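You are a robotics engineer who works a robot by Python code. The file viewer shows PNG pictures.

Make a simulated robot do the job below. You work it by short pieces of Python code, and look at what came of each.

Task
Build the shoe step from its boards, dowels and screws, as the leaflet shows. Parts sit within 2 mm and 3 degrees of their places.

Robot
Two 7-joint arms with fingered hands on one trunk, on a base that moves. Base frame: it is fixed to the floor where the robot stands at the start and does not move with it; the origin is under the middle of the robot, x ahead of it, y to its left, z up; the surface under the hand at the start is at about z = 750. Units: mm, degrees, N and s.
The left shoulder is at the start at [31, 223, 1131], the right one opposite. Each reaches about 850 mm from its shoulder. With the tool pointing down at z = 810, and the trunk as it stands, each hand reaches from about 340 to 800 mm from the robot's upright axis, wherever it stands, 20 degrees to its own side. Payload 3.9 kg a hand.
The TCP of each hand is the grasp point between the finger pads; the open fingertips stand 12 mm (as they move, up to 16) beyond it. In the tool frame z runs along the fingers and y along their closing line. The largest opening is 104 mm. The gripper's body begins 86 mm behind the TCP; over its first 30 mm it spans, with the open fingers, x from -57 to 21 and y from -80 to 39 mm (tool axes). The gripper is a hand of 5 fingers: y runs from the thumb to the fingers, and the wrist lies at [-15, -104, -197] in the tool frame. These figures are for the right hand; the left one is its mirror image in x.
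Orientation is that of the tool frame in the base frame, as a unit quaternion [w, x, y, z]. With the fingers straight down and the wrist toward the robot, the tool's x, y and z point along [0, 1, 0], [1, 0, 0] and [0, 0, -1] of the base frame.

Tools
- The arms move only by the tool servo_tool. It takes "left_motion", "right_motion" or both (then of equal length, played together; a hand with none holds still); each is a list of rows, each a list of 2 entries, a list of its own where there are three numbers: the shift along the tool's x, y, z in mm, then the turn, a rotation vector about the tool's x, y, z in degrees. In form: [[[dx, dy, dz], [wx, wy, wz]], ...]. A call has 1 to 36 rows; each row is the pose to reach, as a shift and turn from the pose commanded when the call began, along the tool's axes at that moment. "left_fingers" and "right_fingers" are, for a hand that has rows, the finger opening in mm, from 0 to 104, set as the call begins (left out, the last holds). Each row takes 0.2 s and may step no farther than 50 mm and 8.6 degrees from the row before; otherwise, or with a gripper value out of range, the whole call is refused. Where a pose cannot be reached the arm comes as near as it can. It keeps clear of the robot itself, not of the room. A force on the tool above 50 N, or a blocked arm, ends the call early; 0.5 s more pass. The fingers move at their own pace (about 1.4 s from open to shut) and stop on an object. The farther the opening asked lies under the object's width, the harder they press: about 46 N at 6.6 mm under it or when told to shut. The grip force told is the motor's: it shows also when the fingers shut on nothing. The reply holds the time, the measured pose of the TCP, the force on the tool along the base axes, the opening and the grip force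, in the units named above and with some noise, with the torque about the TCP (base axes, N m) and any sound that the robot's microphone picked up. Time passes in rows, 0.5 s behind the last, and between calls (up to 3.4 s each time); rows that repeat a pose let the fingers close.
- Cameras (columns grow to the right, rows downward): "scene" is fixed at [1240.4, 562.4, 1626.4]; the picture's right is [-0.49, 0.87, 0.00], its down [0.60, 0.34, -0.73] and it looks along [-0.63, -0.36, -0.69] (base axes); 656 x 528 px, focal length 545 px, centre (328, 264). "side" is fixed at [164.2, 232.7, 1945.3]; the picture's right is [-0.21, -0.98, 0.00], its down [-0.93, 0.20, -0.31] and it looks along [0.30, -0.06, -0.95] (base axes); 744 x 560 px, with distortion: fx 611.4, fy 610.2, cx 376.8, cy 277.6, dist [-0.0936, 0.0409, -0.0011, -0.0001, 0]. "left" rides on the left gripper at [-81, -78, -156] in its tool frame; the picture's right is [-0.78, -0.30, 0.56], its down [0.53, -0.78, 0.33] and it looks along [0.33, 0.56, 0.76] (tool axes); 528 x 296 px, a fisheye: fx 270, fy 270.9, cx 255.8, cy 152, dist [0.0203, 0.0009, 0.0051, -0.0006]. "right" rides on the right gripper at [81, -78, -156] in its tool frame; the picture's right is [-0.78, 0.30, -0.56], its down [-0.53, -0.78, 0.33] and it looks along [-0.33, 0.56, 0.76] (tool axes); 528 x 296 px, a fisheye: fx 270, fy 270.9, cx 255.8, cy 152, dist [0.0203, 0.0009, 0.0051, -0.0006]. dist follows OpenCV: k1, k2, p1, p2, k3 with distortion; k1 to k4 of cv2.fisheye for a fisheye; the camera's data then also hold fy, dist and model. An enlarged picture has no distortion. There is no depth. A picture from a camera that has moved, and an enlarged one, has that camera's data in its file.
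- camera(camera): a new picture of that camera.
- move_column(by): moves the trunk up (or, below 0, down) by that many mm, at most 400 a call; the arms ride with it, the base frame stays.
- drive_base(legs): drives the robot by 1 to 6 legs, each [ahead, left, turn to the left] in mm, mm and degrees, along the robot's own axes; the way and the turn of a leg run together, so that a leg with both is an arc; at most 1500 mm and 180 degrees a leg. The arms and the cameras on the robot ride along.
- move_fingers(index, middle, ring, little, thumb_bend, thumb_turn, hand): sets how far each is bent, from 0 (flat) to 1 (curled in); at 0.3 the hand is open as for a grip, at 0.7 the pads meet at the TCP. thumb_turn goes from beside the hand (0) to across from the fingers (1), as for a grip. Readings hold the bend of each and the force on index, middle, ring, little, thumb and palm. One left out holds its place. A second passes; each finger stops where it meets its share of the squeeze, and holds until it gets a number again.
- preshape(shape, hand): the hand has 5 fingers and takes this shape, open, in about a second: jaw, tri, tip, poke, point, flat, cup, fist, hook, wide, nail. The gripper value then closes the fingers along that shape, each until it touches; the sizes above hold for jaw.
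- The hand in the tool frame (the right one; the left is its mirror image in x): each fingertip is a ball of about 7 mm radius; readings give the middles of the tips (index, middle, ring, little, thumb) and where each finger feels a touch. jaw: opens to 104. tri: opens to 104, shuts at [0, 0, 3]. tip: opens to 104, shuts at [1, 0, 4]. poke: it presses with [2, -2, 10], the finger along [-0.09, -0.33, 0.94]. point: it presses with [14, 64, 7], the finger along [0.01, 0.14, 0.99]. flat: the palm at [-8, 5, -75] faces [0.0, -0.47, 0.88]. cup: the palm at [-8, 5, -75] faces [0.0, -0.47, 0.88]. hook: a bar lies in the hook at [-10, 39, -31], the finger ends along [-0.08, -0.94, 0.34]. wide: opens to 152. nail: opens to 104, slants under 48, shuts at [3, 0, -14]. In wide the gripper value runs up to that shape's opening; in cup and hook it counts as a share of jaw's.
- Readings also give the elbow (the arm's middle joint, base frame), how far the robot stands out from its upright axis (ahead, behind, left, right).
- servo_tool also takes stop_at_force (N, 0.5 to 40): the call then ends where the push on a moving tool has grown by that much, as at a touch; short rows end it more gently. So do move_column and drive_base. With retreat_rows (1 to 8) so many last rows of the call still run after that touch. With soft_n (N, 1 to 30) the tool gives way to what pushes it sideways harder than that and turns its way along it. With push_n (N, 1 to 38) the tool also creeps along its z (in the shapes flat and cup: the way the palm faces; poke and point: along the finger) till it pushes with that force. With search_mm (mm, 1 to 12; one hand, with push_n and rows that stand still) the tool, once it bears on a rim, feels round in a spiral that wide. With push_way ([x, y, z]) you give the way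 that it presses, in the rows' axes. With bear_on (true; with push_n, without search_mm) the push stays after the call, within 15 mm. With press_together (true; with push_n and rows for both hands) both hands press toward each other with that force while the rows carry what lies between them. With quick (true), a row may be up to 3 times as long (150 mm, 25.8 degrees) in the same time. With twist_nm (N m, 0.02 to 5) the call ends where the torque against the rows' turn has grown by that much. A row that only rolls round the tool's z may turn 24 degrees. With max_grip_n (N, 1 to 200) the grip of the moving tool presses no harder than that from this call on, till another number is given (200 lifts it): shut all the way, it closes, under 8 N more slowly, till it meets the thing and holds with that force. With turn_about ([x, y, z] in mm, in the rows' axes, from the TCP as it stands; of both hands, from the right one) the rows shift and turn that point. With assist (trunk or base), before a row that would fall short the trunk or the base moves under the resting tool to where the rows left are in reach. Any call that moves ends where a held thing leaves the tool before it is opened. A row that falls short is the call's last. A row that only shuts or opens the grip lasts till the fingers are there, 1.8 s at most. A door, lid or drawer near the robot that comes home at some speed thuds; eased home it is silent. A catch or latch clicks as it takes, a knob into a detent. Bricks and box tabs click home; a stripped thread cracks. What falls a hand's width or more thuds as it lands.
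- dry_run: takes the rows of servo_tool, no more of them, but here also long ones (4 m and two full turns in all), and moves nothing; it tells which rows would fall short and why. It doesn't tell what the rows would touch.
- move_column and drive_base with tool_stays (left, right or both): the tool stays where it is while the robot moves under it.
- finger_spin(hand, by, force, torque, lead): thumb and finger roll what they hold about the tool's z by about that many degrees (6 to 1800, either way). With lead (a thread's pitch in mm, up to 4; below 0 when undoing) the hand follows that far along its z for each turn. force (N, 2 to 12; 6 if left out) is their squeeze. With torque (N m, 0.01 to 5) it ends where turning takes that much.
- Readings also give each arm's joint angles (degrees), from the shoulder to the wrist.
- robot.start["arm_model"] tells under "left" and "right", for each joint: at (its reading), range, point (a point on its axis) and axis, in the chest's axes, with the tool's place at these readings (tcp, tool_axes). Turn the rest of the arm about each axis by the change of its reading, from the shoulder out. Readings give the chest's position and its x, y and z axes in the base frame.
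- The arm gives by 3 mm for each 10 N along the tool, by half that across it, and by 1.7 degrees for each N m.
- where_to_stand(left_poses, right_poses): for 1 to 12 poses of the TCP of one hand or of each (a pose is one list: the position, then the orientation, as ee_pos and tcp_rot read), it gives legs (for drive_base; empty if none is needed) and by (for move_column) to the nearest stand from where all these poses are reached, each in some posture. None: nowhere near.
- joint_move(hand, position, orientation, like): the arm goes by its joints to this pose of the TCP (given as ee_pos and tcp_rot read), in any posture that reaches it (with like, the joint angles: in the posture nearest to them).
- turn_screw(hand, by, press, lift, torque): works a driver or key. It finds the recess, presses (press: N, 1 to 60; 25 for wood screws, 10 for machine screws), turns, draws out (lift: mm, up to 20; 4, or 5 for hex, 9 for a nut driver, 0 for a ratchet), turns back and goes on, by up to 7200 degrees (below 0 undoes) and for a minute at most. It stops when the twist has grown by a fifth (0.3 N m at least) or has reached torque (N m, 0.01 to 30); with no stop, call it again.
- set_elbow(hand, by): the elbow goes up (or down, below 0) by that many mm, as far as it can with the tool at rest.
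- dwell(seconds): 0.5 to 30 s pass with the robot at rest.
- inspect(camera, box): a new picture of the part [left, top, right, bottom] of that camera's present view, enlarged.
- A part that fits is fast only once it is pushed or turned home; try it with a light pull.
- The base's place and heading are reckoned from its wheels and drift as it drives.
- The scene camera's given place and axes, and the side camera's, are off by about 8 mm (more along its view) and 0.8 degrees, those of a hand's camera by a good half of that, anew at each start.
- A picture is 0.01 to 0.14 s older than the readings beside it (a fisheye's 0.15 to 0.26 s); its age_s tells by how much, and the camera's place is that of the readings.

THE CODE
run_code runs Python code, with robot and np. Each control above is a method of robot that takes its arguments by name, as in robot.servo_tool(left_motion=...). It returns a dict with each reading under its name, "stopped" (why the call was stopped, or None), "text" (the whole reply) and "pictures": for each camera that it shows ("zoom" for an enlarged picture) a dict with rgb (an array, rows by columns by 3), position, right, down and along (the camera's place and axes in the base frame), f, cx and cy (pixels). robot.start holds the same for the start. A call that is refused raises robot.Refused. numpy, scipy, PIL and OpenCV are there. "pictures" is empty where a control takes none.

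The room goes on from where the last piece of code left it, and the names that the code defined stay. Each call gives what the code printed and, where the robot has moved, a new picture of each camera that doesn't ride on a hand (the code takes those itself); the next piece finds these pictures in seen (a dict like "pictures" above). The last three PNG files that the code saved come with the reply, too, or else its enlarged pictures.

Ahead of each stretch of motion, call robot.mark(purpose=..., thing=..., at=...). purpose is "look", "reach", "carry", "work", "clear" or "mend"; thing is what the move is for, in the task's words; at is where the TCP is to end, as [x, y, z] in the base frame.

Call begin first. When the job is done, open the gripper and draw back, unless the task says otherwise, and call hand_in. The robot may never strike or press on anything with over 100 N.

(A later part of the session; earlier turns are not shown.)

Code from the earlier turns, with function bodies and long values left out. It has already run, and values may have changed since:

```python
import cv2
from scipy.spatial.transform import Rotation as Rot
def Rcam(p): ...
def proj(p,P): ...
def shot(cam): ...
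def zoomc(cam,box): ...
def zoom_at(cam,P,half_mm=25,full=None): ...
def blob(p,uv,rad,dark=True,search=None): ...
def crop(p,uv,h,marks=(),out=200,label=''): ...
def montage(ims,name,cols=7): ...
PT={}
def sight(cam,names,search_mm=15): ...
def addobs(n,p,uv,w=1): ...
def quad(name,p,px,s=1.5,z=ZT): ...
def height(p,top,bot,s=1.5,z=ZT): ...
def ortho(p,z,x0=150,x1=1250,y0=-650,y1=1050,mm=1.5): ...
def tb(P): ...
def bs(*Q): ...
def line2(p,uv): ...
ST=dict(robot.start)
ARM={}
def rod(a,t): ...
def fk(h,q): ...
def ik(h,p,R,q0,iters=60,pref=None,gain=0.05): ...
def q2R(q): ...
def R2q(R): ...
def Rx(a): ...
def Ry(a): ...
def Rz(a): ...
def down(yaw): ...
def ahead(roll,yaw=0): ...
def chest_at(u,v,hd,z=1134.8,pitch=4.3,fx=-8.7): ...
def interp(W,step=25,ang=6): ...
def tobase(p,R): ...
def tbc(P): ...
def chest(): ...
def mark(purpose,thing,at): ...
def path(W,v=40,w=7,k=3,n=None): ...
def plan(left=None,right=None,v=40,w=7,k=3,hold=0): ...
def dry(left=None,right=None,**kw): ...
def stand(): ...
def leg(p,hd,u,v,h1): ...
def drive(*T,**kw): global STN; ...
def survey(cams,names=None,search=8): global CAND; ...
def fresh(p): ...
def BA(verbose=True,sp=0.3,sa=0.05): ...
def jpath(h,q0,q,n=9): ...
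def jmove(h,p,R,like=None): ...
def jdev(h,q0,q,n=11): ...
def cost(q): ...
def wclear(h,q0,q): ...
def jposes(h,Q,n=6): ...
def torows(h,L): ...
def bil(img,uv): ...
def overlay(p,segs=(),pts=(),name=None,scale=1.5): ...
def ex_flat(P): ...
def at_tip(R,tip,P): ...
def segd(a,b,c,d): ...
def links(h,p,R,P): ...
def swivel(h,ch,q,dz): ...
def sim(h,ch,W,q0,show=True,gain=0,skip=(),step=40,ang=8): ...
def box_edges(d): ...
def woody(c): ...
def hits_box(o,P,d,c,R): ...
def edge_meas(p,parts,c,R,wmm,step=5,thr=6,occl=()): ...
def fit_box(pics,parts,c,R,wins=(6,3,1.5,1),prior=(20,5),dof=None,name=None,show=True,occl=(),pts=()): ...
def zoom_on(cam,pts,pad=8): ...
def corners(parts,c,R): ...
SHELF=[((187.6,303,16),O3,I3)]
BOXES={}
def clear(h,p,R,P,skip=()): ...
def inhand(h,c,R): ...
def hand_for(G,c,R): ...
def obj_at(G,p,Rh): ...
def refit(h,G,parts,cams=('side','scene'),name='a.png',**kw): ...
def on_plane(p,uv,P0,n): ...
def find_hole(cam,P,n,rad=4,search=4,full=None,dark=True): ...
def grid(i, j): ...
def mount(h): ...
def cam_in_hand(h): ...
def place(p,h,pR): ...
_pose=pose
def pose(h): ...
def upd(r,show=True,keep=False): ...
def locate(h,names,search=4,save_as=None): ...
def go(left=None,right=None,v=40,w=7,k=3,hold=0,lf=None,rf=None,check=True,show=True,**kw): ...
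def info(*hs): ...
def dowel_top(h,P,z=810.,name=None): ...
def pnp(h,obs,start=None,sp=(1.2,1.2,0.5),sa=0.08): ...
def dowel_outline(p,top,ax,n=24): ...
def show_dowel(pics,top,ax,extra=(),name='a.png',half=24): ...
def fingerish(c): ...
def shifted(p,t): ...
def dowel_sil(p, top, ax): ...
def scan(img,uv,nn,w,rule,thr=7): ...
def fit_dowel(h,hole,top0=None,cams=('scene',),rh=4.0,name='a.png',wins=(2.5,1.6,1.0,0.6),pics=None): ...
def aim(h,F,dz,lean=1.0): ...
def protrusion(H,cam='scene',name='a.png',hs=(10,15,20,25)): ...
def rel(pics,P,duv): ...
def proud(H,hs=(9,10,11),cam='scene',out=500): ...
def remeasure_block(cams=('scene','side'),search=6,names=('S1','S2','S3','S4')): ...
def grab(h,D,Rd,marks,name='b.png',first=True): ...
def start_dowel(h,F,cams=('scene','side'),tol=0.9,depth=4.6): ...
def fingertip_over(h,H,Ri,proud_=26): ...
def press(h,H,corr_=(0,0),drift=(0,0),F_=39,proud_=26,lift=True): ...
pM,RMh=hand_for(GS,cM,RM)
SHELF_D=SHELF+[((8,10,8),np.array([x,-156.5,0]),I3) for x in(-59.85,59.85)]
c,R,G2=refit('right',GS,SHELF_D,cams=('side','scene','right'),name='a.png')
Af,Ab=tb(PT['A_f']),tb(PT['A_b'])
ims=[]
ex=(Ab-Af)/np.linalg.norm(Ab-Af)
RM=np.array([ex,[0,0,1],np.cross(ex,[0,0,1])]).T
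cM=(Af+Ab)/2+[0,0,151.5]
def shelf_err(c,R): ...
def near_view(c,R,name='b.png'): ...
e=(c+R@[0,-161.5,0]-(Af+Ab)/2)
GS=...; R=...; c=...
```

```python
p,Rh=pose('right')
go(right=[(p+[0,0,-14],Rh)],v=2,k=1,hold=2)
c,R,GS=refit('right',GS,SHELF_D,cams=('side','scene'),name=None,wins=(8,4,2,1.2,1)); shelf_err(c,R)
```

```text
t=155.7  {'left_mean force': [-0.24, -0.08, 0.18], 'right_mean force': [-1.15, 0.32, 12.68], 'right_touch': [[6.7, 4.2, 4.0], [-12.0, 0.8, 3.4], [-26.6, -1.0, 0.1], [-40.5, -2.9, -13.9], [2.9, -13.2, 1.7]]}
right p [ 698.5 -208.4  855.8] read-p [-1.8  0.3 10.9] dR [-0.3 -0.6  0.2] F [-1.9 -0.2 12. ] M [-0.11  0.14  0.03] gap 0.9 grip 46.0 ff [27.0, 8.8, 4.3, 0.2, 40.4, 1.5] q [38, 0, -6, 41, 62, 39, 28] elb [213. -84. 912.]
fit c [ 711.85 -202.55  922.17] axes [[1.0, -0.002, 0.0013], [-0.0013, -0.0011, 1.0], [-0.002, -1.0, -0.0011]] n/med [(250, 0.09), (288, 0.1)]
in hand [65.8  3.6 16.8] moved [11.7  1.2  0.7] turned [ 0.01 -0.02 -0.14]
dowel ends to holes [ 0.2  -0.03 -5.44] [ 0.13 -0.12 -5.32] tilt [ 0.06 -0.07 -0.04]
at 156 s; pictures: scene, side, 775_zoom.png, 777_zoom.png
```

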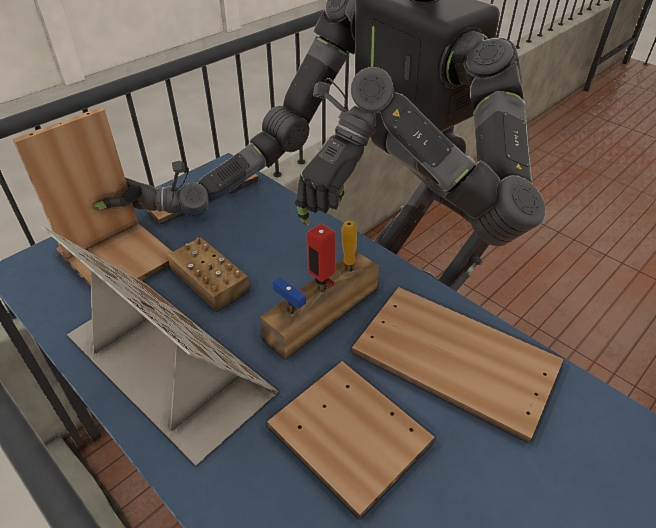

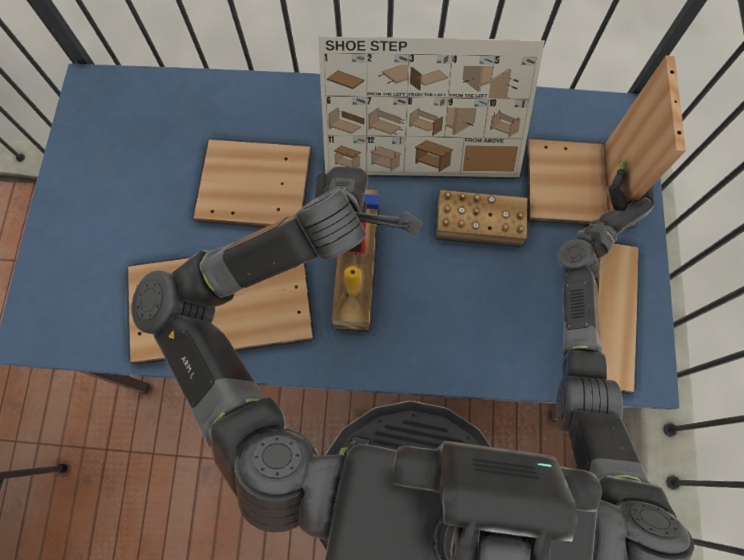

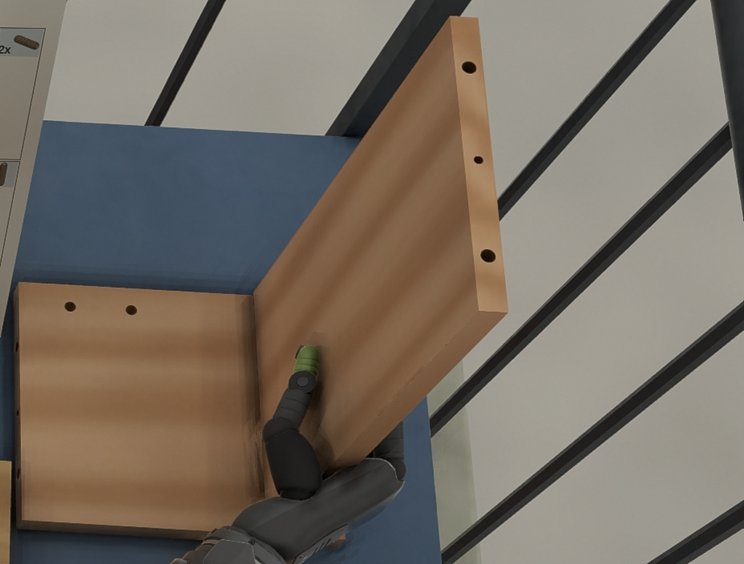

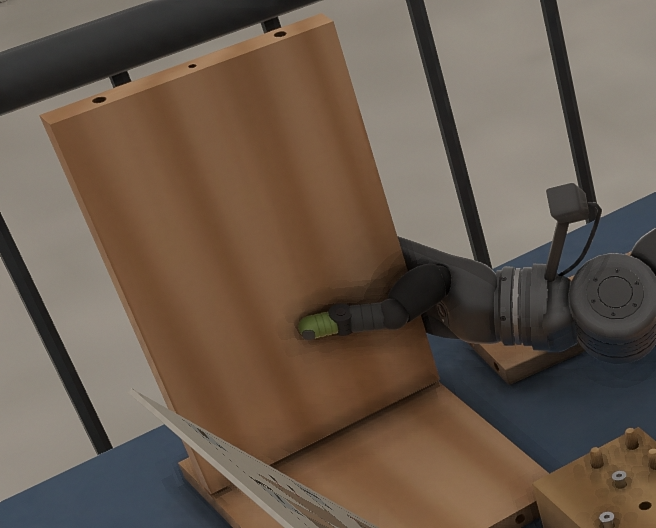

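```python
p,Rh=pose('right')
go(right=[(p+[0,0,-16],Rh)],v=2.5,k=1,hold=2)
c,R,GS=refit('right',(GS[0]+[13,2,0],GS[1]),SHELF_D,cams=('side','scene'),name='a.png',wins=(8,4,2,1.2,1)); shelf_err(c,R)
print(ST['right_fingertips'])
```

```text
t=157.6  {'left_mean force': [-0.01, -0.43, 0.28], 'right_mean force': [-1.6, 1.22, 21.8], 'right_touch': [[7.0, 4.8, 3.9], [-8.3, 1.9, 4.6], [-26.8, -3.0, -0.4], None, [8.9, -11.6, 2.6]]}
right p [ 698.5 -208.4  839.8] read-p [-1.7  2.  18. ] dR [-1.1 -1.   0.2] F [-2.4  1.4 20.8] M [-0.32  0.22 -0.04] gap 1.7 grip 45.9 ff [23.7, 11.7, 4.8, 0.2, 42.3, 3.4] q [40, 0, -8, 36, 60, 42, 33] elb [224. -91. 919.]
fit c [ 711.74 -203.    920.26] axes [[1.0, -0.0017, 0.002], [-0.002, -0.0031, 1.0], [-0.0017, -1.0, -0.0031]] n/med [(261, 0.1), (283, 0.09)]
in hand [79.6  6.1 17.5] moved [0.9 0.5 0.6] turned [0.   0.04 0.12]
dowel ends to holes [ 0.2  -0.16 -7.39] [ 0.12 -0.23 -7.18] tilt [ 0.18 -0.11 -0.03]
[[5.5, 8.6, 5.2], [-9.4, 6.5, 3.9], [-28.0, 3.1, -0.6], [-41.1, 2.2, -13.1], [9.7, -15.9, 2.6]]
at 158 s; pictures: scene, side, a.png
```

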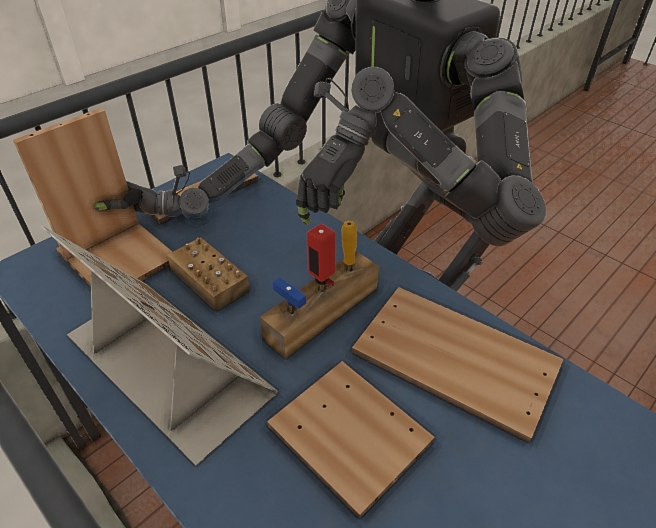

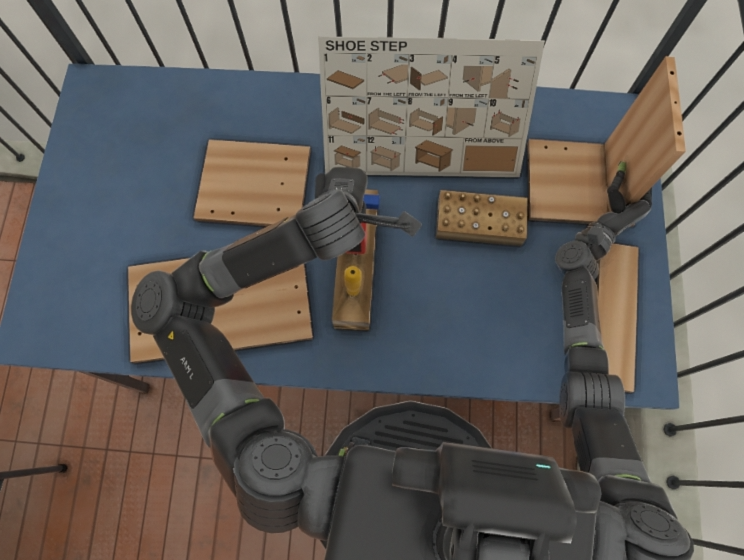

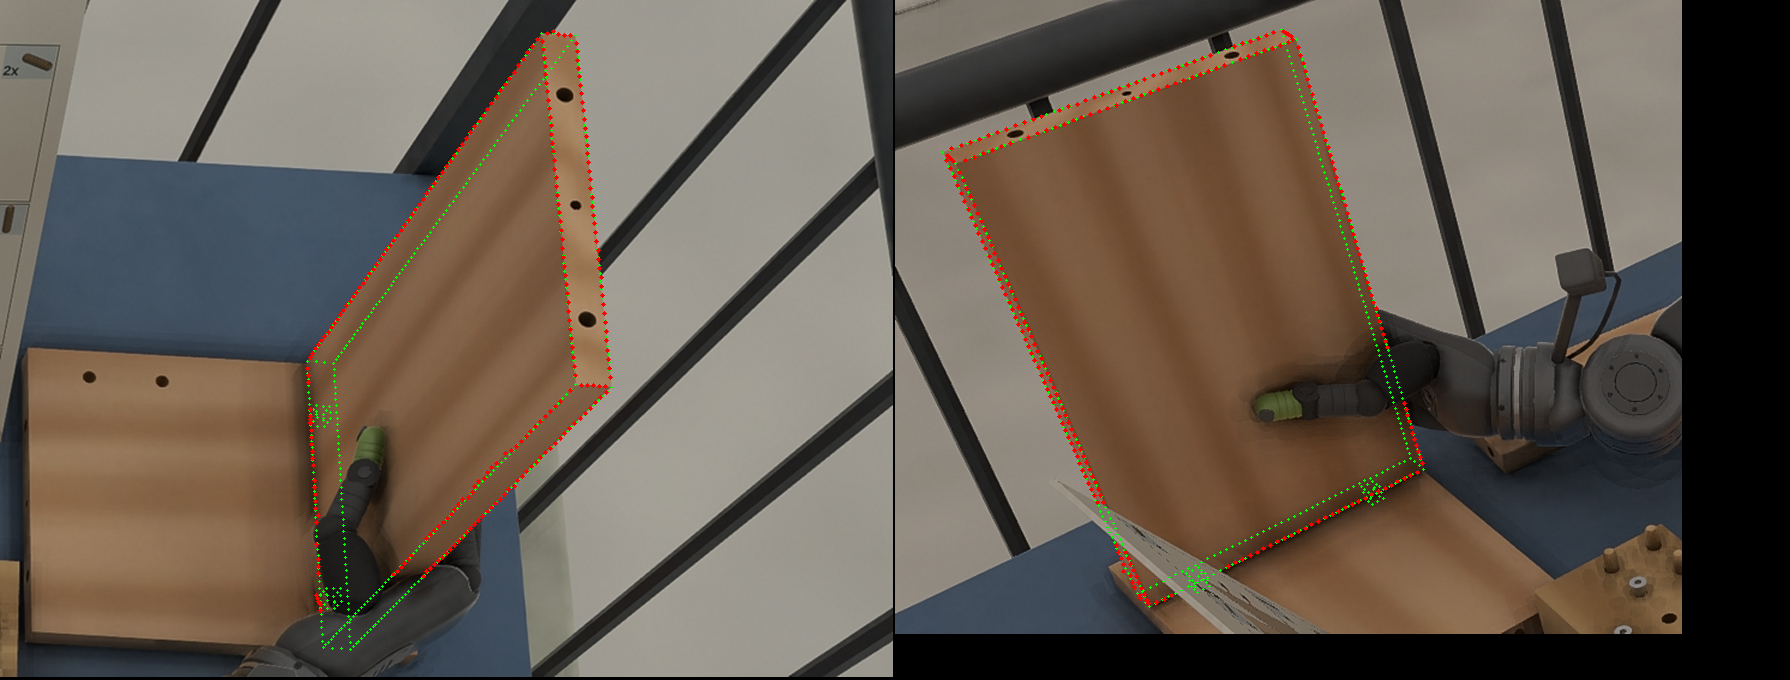

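```python
def flat(yaw,pitch=0,roll=0): return Rz(yaw)@Rx(roll)@Ry(-28.1+pitch)@down(0)
PALMP={'right':np.array([-8,5,-75.]),'left':np.array([8,5,-75.])}
print(ARM['right']['rng'].tolist())
q0=np.array(ST['right_joint angles']); ch=chest(); p,Rh=pose('right')
from scipy.spatial.transform import Slerp
def slerp(A,B,s): return Slerp([0,1],Rot.from_matrix([A,B]))(s).as_matrix()
BOXES.clear(); BOXES['shelf']=((187.6,303,16),c.copy(),R.copy())
for yaw in(-15,-30):
    Rf=flat(yaw); pf=at_tip(Rf,PALMP['right'],[712,-202.5,1072])
    W=[(p+[0,0,22],Rh),(p+[-40,0,70],Rh),(p+[-105,0,170],Rh),(np.array([570,-200,1080.]),slerp(Rh,Rf,0.5)),(pf+[-110,0,50],Rf),(pf+[-30,0,35],Rf),(pf+[0,0,10],Rf),(pf+[0,0,-35],Rf)]
    print(yaw,pf); q,log=sim('right',ch,W,q0,skip=('shelf',))
```

```text
[[-66.0, 170.0], [-23.0, 147.0], [-147.0, 147.0], [2.0, 144.0], [-164.0, 164.0], [-115.0, 115.0], [-172.0, 172.0]]
-15 [ 743.93 -202.77 1003.49]
  [ 658. -208.  910.] [27 -5  5 67 70 27  6] err 0.0 elbow [165. -54. 882.] clear (40, 'wrist', 'table')
  [ 593. -208. 1010.] [ 21 -16  15  98 119  18 -57] err 0.0 elbow [135.  10. 875.] clear (81, 'elbow', 'table')
  [ 570. -200. 1080.] [ 26  40 -19 117 161  60 -83] err 59.5 elbow [  99. -276.  942.] clear (49, 'elbow', 'balusters')
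  [ 634. -203. 1053.] [  48   -1    0   94  161   74 -169] err 112.7 elbow [252. -88. 953.] clear (83, 'elbow', 'table')
  [ 714. -203. 1038.] [  58   -2    4   70  161   60 -169] err 43.7 elbow [ 287.  -85. 1000.] clear (144, 'elbow', 'table')
  [ 744. -203. 1013.] [  61   -2    5   58  161   52 -169] err 28.0 elbow [ 296.  -86. 1017.] clear (144, 'hand', 'handrail')
  [ 744. -203.  968.] [  58   -2    6   56  161   46 -169] err 26.6 elbow [286. -85. 999.] clear (132, 'hand', 'handrail')
-30 [ 742.77 -211.03 1003.49]
  [ 658. -208.  910.] [27 -5  5 67 70 27  6] err 0.0 elbow [165. -54. 882.] clear (40, 'wrist', 'table')
  [ 593. -208. 1010.] [ 21 -16  15  98 119  18 -57] err 0.0 elbow [135.  10. 875.] clear (81, 'elbow', 'table')
  [ 570. -200. 1080.] [  31   -7   10  117  161   60 -137] err 3.2 elbow [185. -43. 894.] clear (81, 'elbow', 'table')
  [ 633. -211. 1053.] [  49   -2    4   93  159   76 -169] err 2.0 elbow [259. -84. 961.] clear (108, 'elbow', 'table')
  [ 713. -211. 1038.] [  59   -2    3   69  156   63 -162] err 0.0 elbow [ 290.  -87. 1006.] clear (151, 'elbow', 'table')
  [ 743. -211. 1013.] [  62   -2    3   57  153   55 -157] err 0.0 elbow [ 298.  -89. 1022.] clear (145, 'hand', 'handrail')
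  [ 743. -211.  968.] [  59   -2    2   55  152   50 -154] err 0.0 elbow [ 289.  -88. 1004.] clear (132, 'hand', 'handrail')
at 158 s; pictures: none, as the robot has not moved
```

```python
def solve(h,pR,q0,ch=None,gain=0,it=60):
    ch=ch or chest(); q,e,ea,P=ik(h,(np.array(pR[0],float)-ch[0])@ch[1],ch[1].T@pR[1],q0,it,gain=gain); return q,e+3*ea
Rf=flat(-20); pf=at_tip(Rf,PALMP['right'],[712,-202.5,1072])
Wa=[(p+[0,0,18],Rh),(p+[-50,0,45],Rh),(p+[-112,-5,80],Rz(8)@Rh)]
qa,log=sim('right',ch,[(p,Rh)]+Wa,q0,skip=('shelf',))
qc,e=solve('right',(pf+[-25,0,30],flat(-20,-12)),[55,-2,3,65,-25,-55,23]); print(qc,e)
qb,e=solve('right',(pf+[-195,0,70],flat(-15,-45)),[30,-2,3,105,0,-25,23]); print(qb,e)
Wb=jposes('right',[qa,qb,qc],4)
q,log=sim('right',ch,[Wa[-1]]+Wb+[(pf+[0,0,8],Rf),(pf+[0,0,-35],Rf)],qa)
```

```text
  [ 698. -208.  858.] [40  0 -6 37 61 40 31] err 0.0 elbow [219. -86. 920.] clear (12, 'wrist', 'table')
  [ 648. -208.  885.] [26 -3  2 65 68 30 13] err 0.0 elbow [155. -64. 876.] clear (25, 'wrist', 'table')
  [ 586. -213.  920.] [ 15 -10  17  89  82   5 -11] err 0.0 elbow [102. -18. 858.] clear (56, 'wrist', 'table')
[ 50.62   1.92   1.35  75.43 -13.04 -47.59  11.47] 2.1275986631664112e-13
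[ 14.85   8.74   5.41 115.66  -7.82 -19.23  14.33] 9.39152506622805e-14
  [ 585. -200.  978.] [ 15  -7  15  95  74  -2 -20] err 0.0 elbow [102. -38. 856.] clear (68, 'hand', 'shelf')
  [ 579. -188. 1014.] [ 17  -8  18 102  60 -13 -27] err 0.0 elbow [110. -35. 858.] clear (70, 'hand', 'shelf')
  [ 568. -190. 1041.] [ 18  -8  18 109  45 -20 -33] err 0.0 elbow [116. -33. 860.] clear (76, 'hand', 'shelf')
  [ 549. -206. 1073.] [ 19  -9  19 116  32 -24 -40] err 0.0 elbow [121. -28. 863.] clear (90, 'elbow', 'table')
  [ 602. -218. 1053.] [ 29 -14  24 106  21 -29 -39] err 0.0 elbow [175.  -6. 892.] clear (47, 'hand', 'shelf')
  [ 649. -222. 1039.] [ 40 -18  29  96   9 -33 -37] err 0.0 elbow [222.   8. 930.] clear (-4, 'hand', 'shelf')
  [ 688. -217. 1032.] [ 49 -20  33  85  -5 -36 -31] err 0.0 elbow [257.  10. 968.] clear (-22, 'hand', 'shelf')
  [ 719. -206. 1033.] [ 58 -20  35  75 -19 -40 -23] err 0.0 elbow [ 284.    7. 1006.] clear (-18, 'hand', 'shelf')
  [ 744. -206. 1011.] [ 68 -16  40  59 -31 -46 -15] err 0.0 elbow [ 310.  -17. 1050.] clear (-27, 'hand', 'shelf')
  [ 744. -206.  968.] [ 64 -16  40  57 -29 -41 -15] err 0.0 elbow [ 302.  -19. 1031.] clear (-42, 'hand', 'shelf')
at 158 s; pictures: none, as the robot has not moved
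```

```python
p,Rh=pose('right')
mark('reach','shelf board, to press it home',pf)
go(right=[(p+[0,0,19],Rh)],v=8,k=1,hold=0)
W=[(p+[-2,0,21],Rh),(p+[-12,0,26],Rh)]+Wa[1:]+Wb[:4]
L=plan(right=W,v=22,w=7,k=3)['right']; print(len(L))
go(right=W,v=22,w=7,k=3,rf=60)
r=upd(robot.preshape(shape='flat',hand='right')); info('right')
c,R=fit_box([zoom_on(k,corners(SHELF,c,R)) for k in('side','scene')],SHELF,c,R,wins=(4,2,1)); shelf_err(c,R)
```

```text
t=158.7  {'right_touch': [[7.2, 3.2, 4.0], [-7.7, 1.8, 4.5], [-27.0, -1.8, 0.2], [-39.9, -2.9, -13.1], [8.2, -11.8, 2.1]]}
right p [ 698.5 -208.4  858.8] read-p [-1.2  0.4 -1.1] dR [-0.7  0.3  0.4] F [ 3.5 -0.5 -2.4] M [-0.36  0.01 -0.01] gap 1.7 grip 46.1 ff [24.4, 12.7, 5.7, 0.3, 43.5, 0.6] q [38, 0, -6, 41, 62, 39, 28] elb [213. -85. 907.]
21
t=163.4  
right p [ 548.8 -205.6 1073.5] read-p [-1.5  0.5 -1.2] dR [ 0.  -0.1  0.4] F [ 0.4 -0.8 -0.2] M [ 0.01 -0.01 -0.04] gap 60.6 grip 0.0 ff [0.0, 0.0, 0.0, 0.1, 0.0, 0.0] q [22, 47, -27, 117, 131, 44, -93] elb [  72. -302.  958.]
t=164.3  
right p [ 546.5 -204.5 1072.8] read-p [0. 0. 0.] dR [0. 0. 0.] F [0.6 0.1 0.5] M [-0.    0.01 -0.01] gap 95.9 grip 0.1 ff [0.1, 0.1, 0.1, 0.0, 0.0, 0.0] q [22, 47, -27, 117, 131, 44, -93] elb [  72. -302.  958.]
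fit c [ 708.16 -202.06  920.31] axes [[0.9999, -0.0132, 0.0014], [-0.0014, 0.0016, 1.0], [-0.0132, -0.9999, 0.0016]] n/med [(296, 0.12), (288, 0.11)]
dowel ends to holes [-3.47  0.7  -7.31] [-3.55 -0.74 -7.17] tilt [-0.09 -0.08 -0.69]
at 164 s; pictures: scene, side, 792_zoom.png, 794_zoom.png
```

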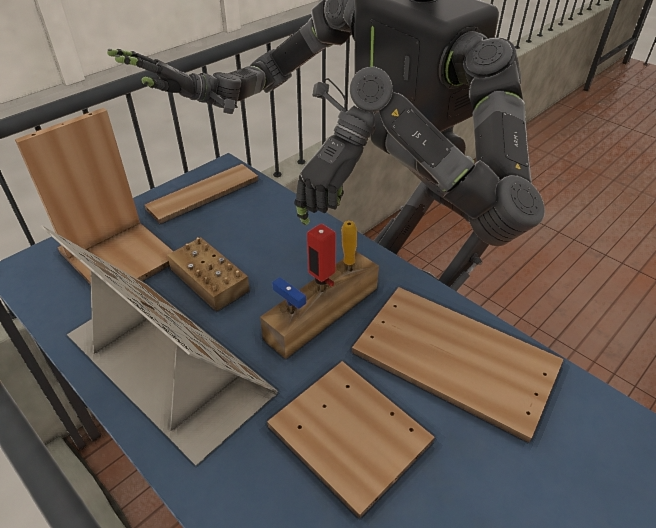

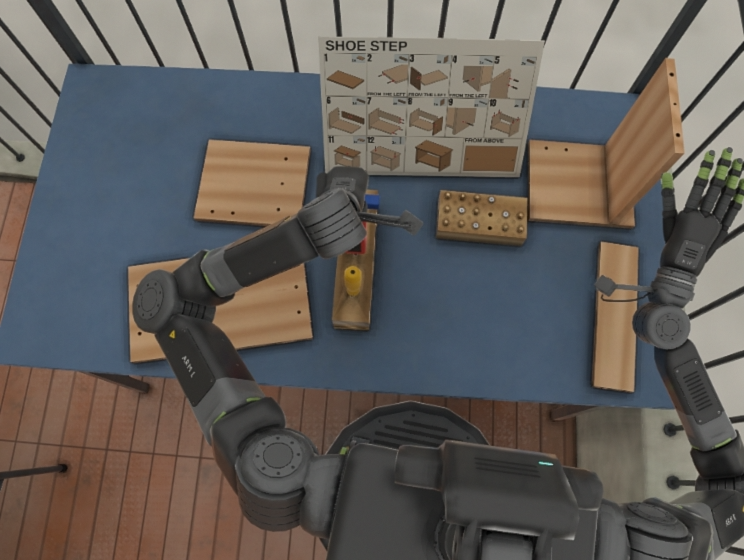

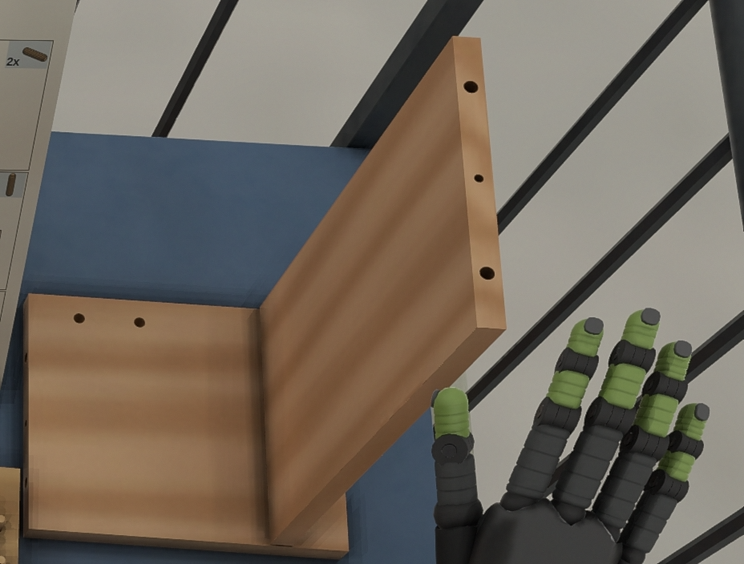

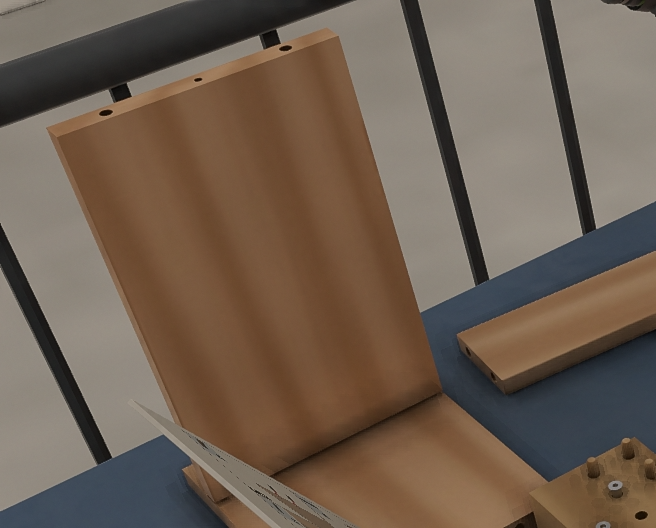

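```python
BOXES['shelf']=((187.6,303,16),c.copy(),R.copy()); cS,RS=c.copy(),R.copy()
top=c+R@[0,151.5,0]; print(top)
q0=np.array(ST['right_joint angles']); ch=chest(); p,Rh=pose('right')
Rf=flat(-25); pf=at_tip(Rf,PALMP['right'],top)
def palm_pose(P,R_,h='right'): return at_tip(R_,PALMP[h],P),R_
W=[palm_pose(top+[-100,0,55],flat(-21,-24)),palm_pose(top+[-25,0,28],flat(-24,-8)),(pf+[0,0,9],Rf)]
q,log=sim('right',ch,[(p,Rh)]+W+[(pf+[0,0,-35],Rf)],q0,skip=('shelf',),step=20)
print([(l[3][3].round(0).tolist(),l[5][0]) for l in log])
dry(right=W+[(pf+[0,0,-35],Rf)],v=25)
```

```text
[ 707.95 -201.81 1071.81]
  [ 663. -214. 1077.] [  41   19  -15   95  161   50 -142] err 24.2 elbow [ 203. -190.  936.] clear (17, 'elbow', 'handrail')
  [ 723. -211. 1036.] [  54   -2    5   72  160   52 -168] err 7.3 elbow [278. -87. 981.] clear (112, 'elbow', 'table')
  [ 739. -208. 1012.] [  60   -2    6   61  159   55 -166] err 0.0 elbow [ 296.  -87. 1010.] clear (145, 'hand', 'handrail')
  [ 739. -208.  968.] [  57   -2    6   59  158   50 -164] err 0.0 elbow [285. -86. 992.] clear (133, 'hand', 'handrail')
[([93.0, -302.0, 962.0], 18), ([115.0, -299.0, 969.0], 17), ([136.0, -295.0, 977.0], 19), ([157.0, -290.0, 985.0], 22), ([179.0, -257.0, 967.0], 59), ([203.0, -190.0, 936.0], 117), ([239.0, -87.0, 934.0], 112), ([252.0, -87.0, 948.0], 126), ([265.0, -87.0, 963.0], 141), ([278.0, -87.0, 981.0], 153), ([287.0, -87.0, 994.0], 149), ([296.0, -87.0, 1010.0], 145), ([292.0, -87.0, 1003.0], 140), ([289.0, -86.0, 997.0], 136), ([285.0, -86.0, 992.0], 133)]
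dry 13 rows: ['right hand would fall short: row 6, 7, 8 (row 6: joint 5 at its end (1 is at the shoulder); short by 10.0 mm and 2.0 degrees; another posture of the arm reaches the last pose; with assist the robot looks for a place from which the rows are in reach)']
at 164 s; pictures: scene, side
```

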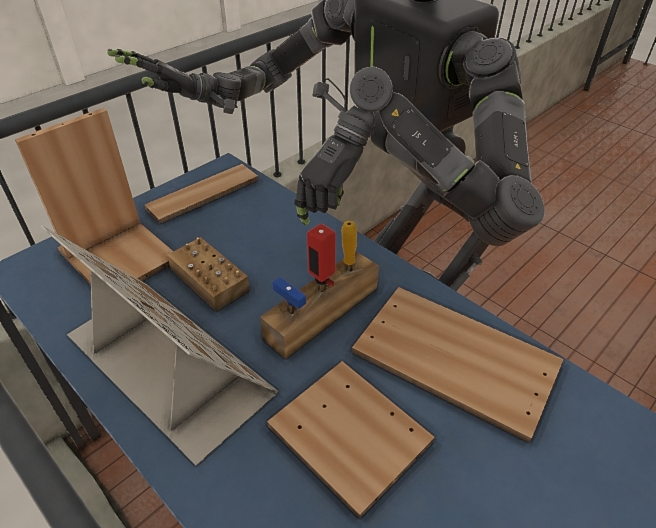

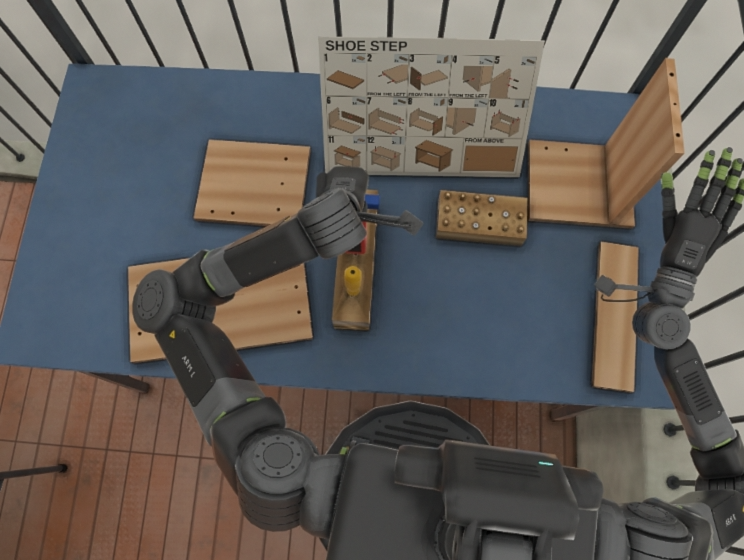

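```python
for yaw in(-40,-50):
    Rf=flat(yaw); pf=at_tip(Rf,PALMP['right'],top)
    W=[palm_pose(top+[-100,0,55],flat(yaw*0.7,-27)),palm_pose(top+[-25,0,28],flat(yaw+3,-9)),(pf+[0,0,9],Rf)]
    q,log=sim('right',ch,[(p,Rh)]+W+[(pf+[0,0,-35],Rf)],q0,skip=('shelf',),step=20)
    print([(l[3][3].round(0).tolist(),l[5][0]) for l in log])
    dry(right=W+[(pf+[0,0,-35],Rf)],v=25)
```

```text
[ 663. -222. 1080.] [  51   32  -37   93  157   59 -118] err 0.0 elbow [ 208. -251.  990.] clear (22, 'elbow', 'handrail')
  [ 721. -220. 1037.] [  61   15  -31   68  161   66 -128] err 0.0 elbow [ 277. -174. 1016.] clear (72, 'elbow', 'handrail')
  [ 737. -216. 1012.] [  66    9  -25   54  161   66 -131] err 0.0 elbow [ 300. -140. 1039.] clear (145, 'hand', 'handrail')
  [ 737. -216.  968.] [  63    9  -26   52  159   63 -127] err 0.0 elbow [ 293. -139. 1021.] clear (133, 'hand', 'handrail')
[([95.0, -299.0, 958.0], 22), ([118.0, -292.0, 962.0], 27), ([141.0, -284.0, 967.0], 32), ([164.0, -275.0, 973.0], 40), ([187.0, -264.0, 980.0], 48), ([208.0, -251.0, 990.0], 59), ([226.0, -238.0, 996.0], 72), ([243.0, -219.0, 1000.0], 90), ([260.0, -193.0, 1003.0], 116), ([277.0, -174.0, 1016.0], 135), ([289.0, -156.0, 1024.0], 149), ([300.0, -140.0, 1039.0], 145), ([298.0, -140.0, 1033.0], 140), ([295.0, -139.0, 1027.0], 136), ([293.0, -139.0, 1021.0], 133)]
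dry 13 rows: ['every row is in reach']
  [ 661. -229. 1080.] [  51   28  -35   92  151   65 -119] err 0.0 elbow [ 220. -231.  983.] clear (26, 'elbow', 'handrail')
  [ 717. -227. 1037.] [  65   13  -34   62  155   73 -120] err 0.0 elbow [ 291. -159. 1031.] clear (96, 'elbow', 'handrail')
  [ 734. -220. 1012.] [  71    7  -32   46  158   72 -119] err 0.0 elbow [ 313. -130. 1063.] clear (146, 'hand', 'handrail')
  [ 734. -220.  968.] [  68    7  -33   44  156   69 -115] err 0.0 elbow [ 307. -128. 1046.] clear (134, 'hand', 'handrail')
[([97.0, -296.0, 956.0], 26), ([122.0, -286.0, 958.0], 34), ([147.0, -275.0, 961.0], 43), ([172.0, -262.0, 966.0], 54), ([196.0, -247.0, 973.0], 66), ([220.0, -231.0, 983.0], 80), ([238.0, -214.0, 990.0], 96), ([256.0, -197.0, 1000.0], 113), ([274.0, -178.0, 1013.0], 131), ([291.0, -159.0, 1031.0], 151), ([302.0, -145.0, 1045.0], 150), ([313.0, -130.0, 1063.0], 146), ([310.0, -129.0, 1057.0], 141), ([308.0, -129.0, 1051.0], 137), ([307.0, -128.0, 1046.0], 134)]
dry 13 rows: ['every row is in reach']
at 164 s; pictures: scene, side
```

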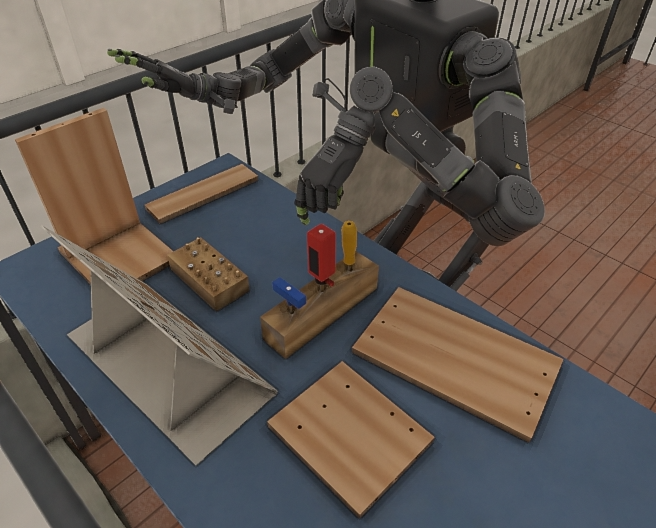

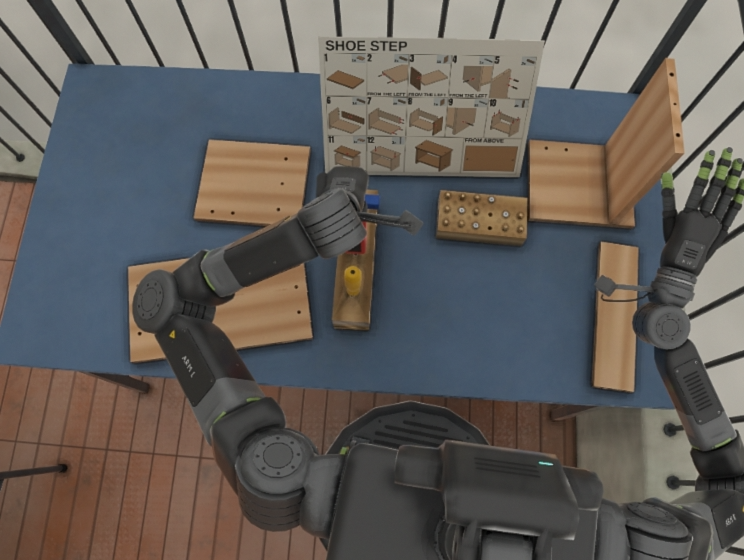

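```python
T=np.array(ST['right_fingertips']); n_=np.array([0,-0.47,0.88]); f_=np.array([0,0.88,0.47])
print([( (t-PALMP['right'])[0].round(0),((t-PALMP['right'])@f_).round(0),((t-PALMP['right'])@n_).round(0)) for t in T])
yaw=-45; Rf=flat(yaw); pf=at_tip(Rf,PALMP['right'],top)
W=[palm_pose(top+[-100,0,60],flat(yaw*0.7,-27)),palm_pose(top+[-25,0,38],flat(yaw+3,-9)),(pf+[0,0,22],Rf)]
go(right=W,v=22,w=6)
ims=[]
for cam in('scene','side','right'):
    q=zoom_at(cam,bs(top),130)
    if q is not None: ims.append(cv2.resize(q['rgb'],(600,600)))
montage(ims,'a.png',3)
```

```text
[(np.float64(19.0), np.float64(101.0), np.float64(8.0)), (np.float64(-3.0), np.float64(113.0), np.float64(10.0)), (np.float64(-24.0), np.float64(102.0), np.float64(9.0)), (np.float64(-45.0), np.float64(79.0), np.float64(6.0)), (np.float64(56.0), np.float64(57.0), np.float64(2.0))]
t=167.5  
right p [ 735.5 -218.  1025.3] read-p [ 0.7 -2.3  1.4] dR [-0.3  0.3 -0.4] F [-0.7  0.2 -0.9] M [-0.02  0.02  0.  ] gap 0.0 grip 0.1 ff [0.0, 0.0, 0.0, 0.0, 0.0, 0.1] q [70, 7, -27, 50, 158, 70, -127] elb [ 309. -131. 1058.]
at 167 s; pictures: scene, side, a.png
```

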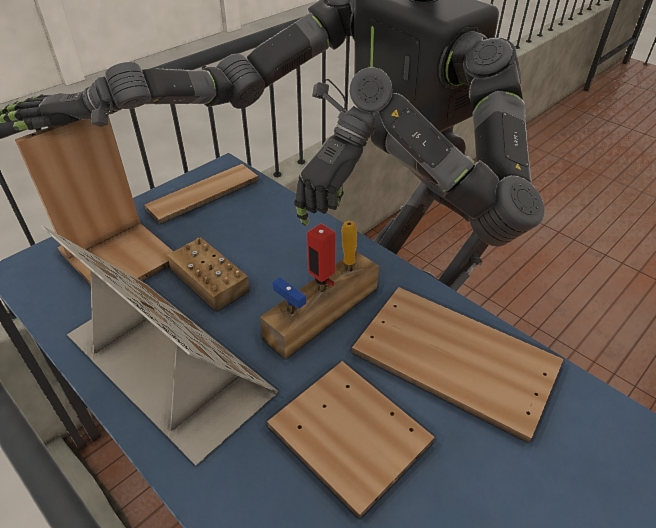

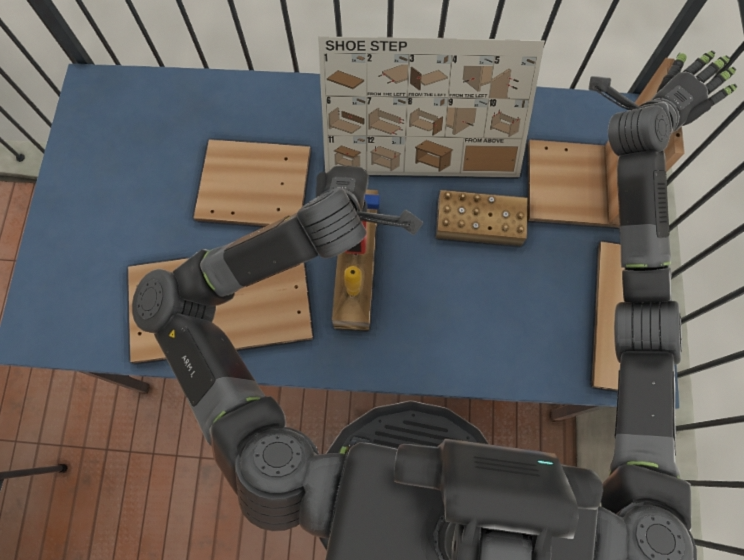

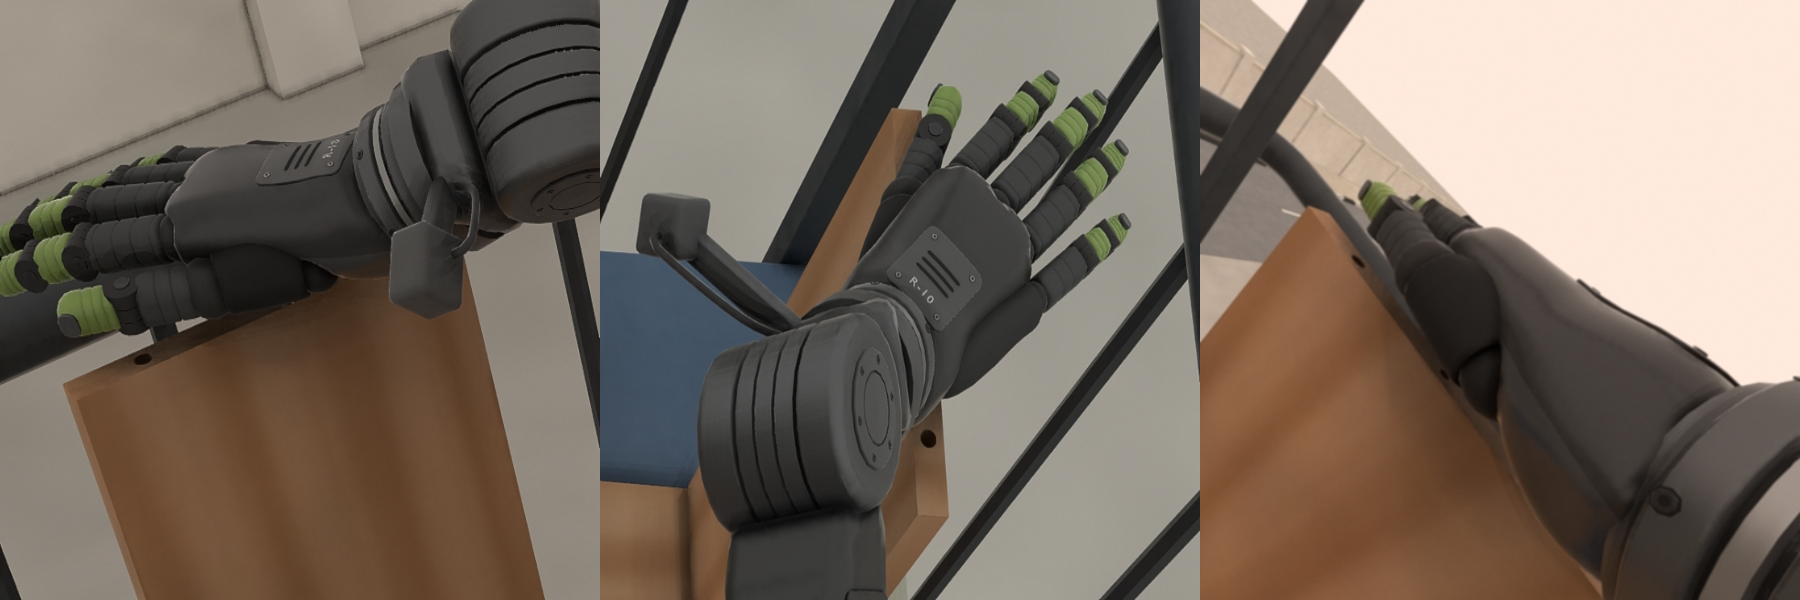

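```python
mark('work','shelf board, pressed home on the left side',pf)
go(right=[(pf+[0,2,12],Rf),(pf+[0,2,-12],Rf)],v=4,k=1,stop_at_force=12)
print('palm over top by',(_pose('right')[0]+_pose('right')[1]@PALMP['right']-top).round(1))
c,R=fit_box([zoom_on(k,corners(SHELF,c,R)) for k in('side','scene')],SHELF,c,R,wins=(4,2,1)); shelf_err(c,R)
```

```text
t=169.8 STOPPED: stopped in row 9 (right hand): the force on the tool changed by as much as was asked; the commanded pose now lies on the row's line, as far along as the tool got {'right_touch': [None, None, None, None, [32.6, 32.3, -51.2]], 'stopped in row 9 (right hand)': "the force on the tool changed by as much as was asked; the commanded pose now lies on the row's line, as far along as the tool got"}
right p [ 736.3 -215.3 1009.2] read-p [ 0.7 -2.3  1.4] dR [-0.3  0.3 -0.4] F [-0.1 -0.8  4.8] M [ 0.14 -0.14 -0.03] gap 0.0 grip 0.0 ff [0.0, 0.1, 0.1, 0.0, 5.1, 0.0] q [68, 7, -26, 50, 156, 68, -125] elb [ 306. -129. 1047.]
palm over top by [0.8 0.6 7. ]
fit c [ 708.34 -201.74  920.26] axes [[0.9999, -0.0128, 0.0004], [-0.0003, 0.0043, 1.0], [-0.0128, -0.9999, 0.0042]] n/med [(130, 0.11), (204, 0.12)]
dowel ends to holes [-3.47  0.58 -7.29] [-3.55 -0.82 -7.28] tilt [-0.24 -0.02 -0.67]
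at 170 s; pictures: scene, side, 813_zoom.png, 815_zoom.png
```

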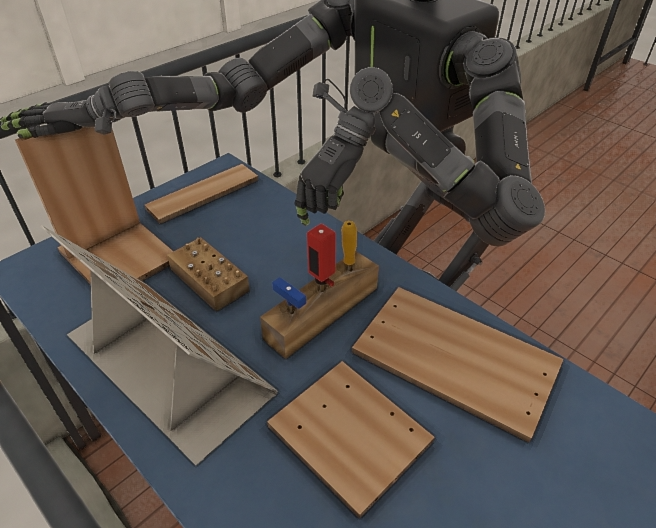

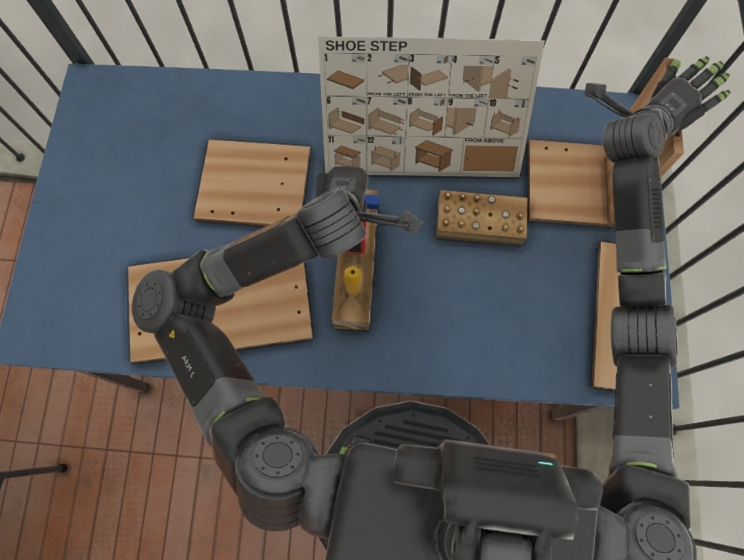

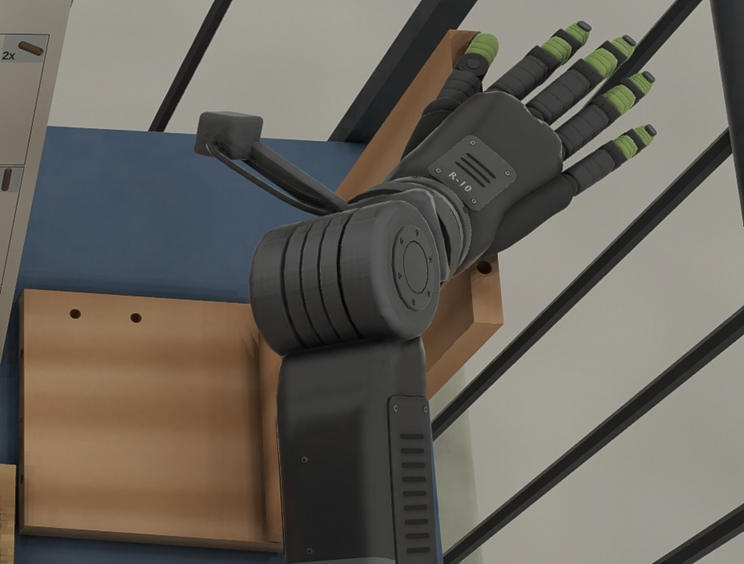

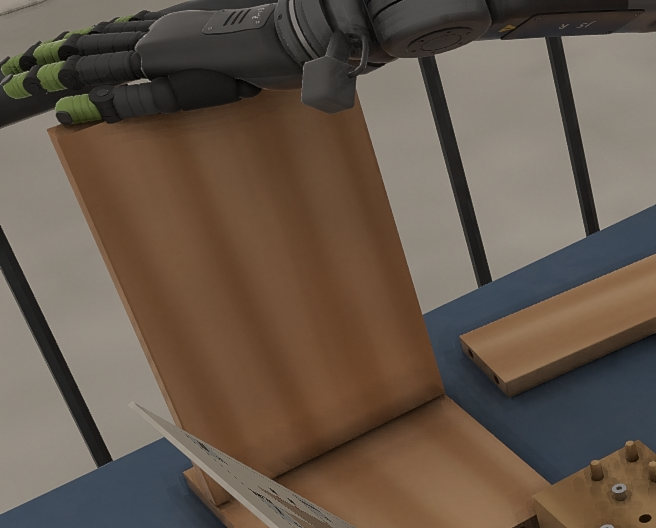

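```python
p,Rh=pose('right')
go(right=[(p+[0,0,-0.01],Rh)],k=1,hold=11,push_n=36)
print('palm over top by',(_pose('right')[0]+_pose('right')[1]@PALMP['right']-top).round(1))
c,R=fit_box([zoom_on(k,corners(SHELF,c,R)) for k in('side','scene')],SHELF,c,R,wins=(4,2,1)); shelf_err(c,R)
```

```text
t=172.7  {'left_mean force': [0.07, 0.05, 0.03], 'right_mean force': [1.82, -2.19, 27.08], 'right_touch': [None, None, None, None, [31.8, 35.2, -57.0]]}
right p [ 735.9 -211.6 1001.4] read-p [ 0.7 -2.3  1.4] dR [-0.2  0.3 -0.4] F [ 2.  -2.3 36.3] M [ 0.72 -0.31 -0.24] gap 0.0 grip 0.0 ff [0.0, 0.0, 0.0, 0.1, 28.4, 7.1] q [66, 6, -26, 50, 155, 66, -123] elb [ 305. -129. 1039.]
palm over top by [-1.6  3.8 -1.6]
fit c [ 708.37 -201.48  917.63] axes [[0.9999, -0.0124, 0.0], [0.0, 0.0043, 1.0], [-0.0124, -0.9999, 0.0043]] n/med [(128, 0.12), (190, 0.18)]
dowel ends to holes [-3.48  0.8  -9.91] [-3.57 -0.54 -9.93] tilt [-0.25 -0.   -0.64]
at 173 s; pictures: scene, side, 820_zoom.png, 822_zoom.png
```

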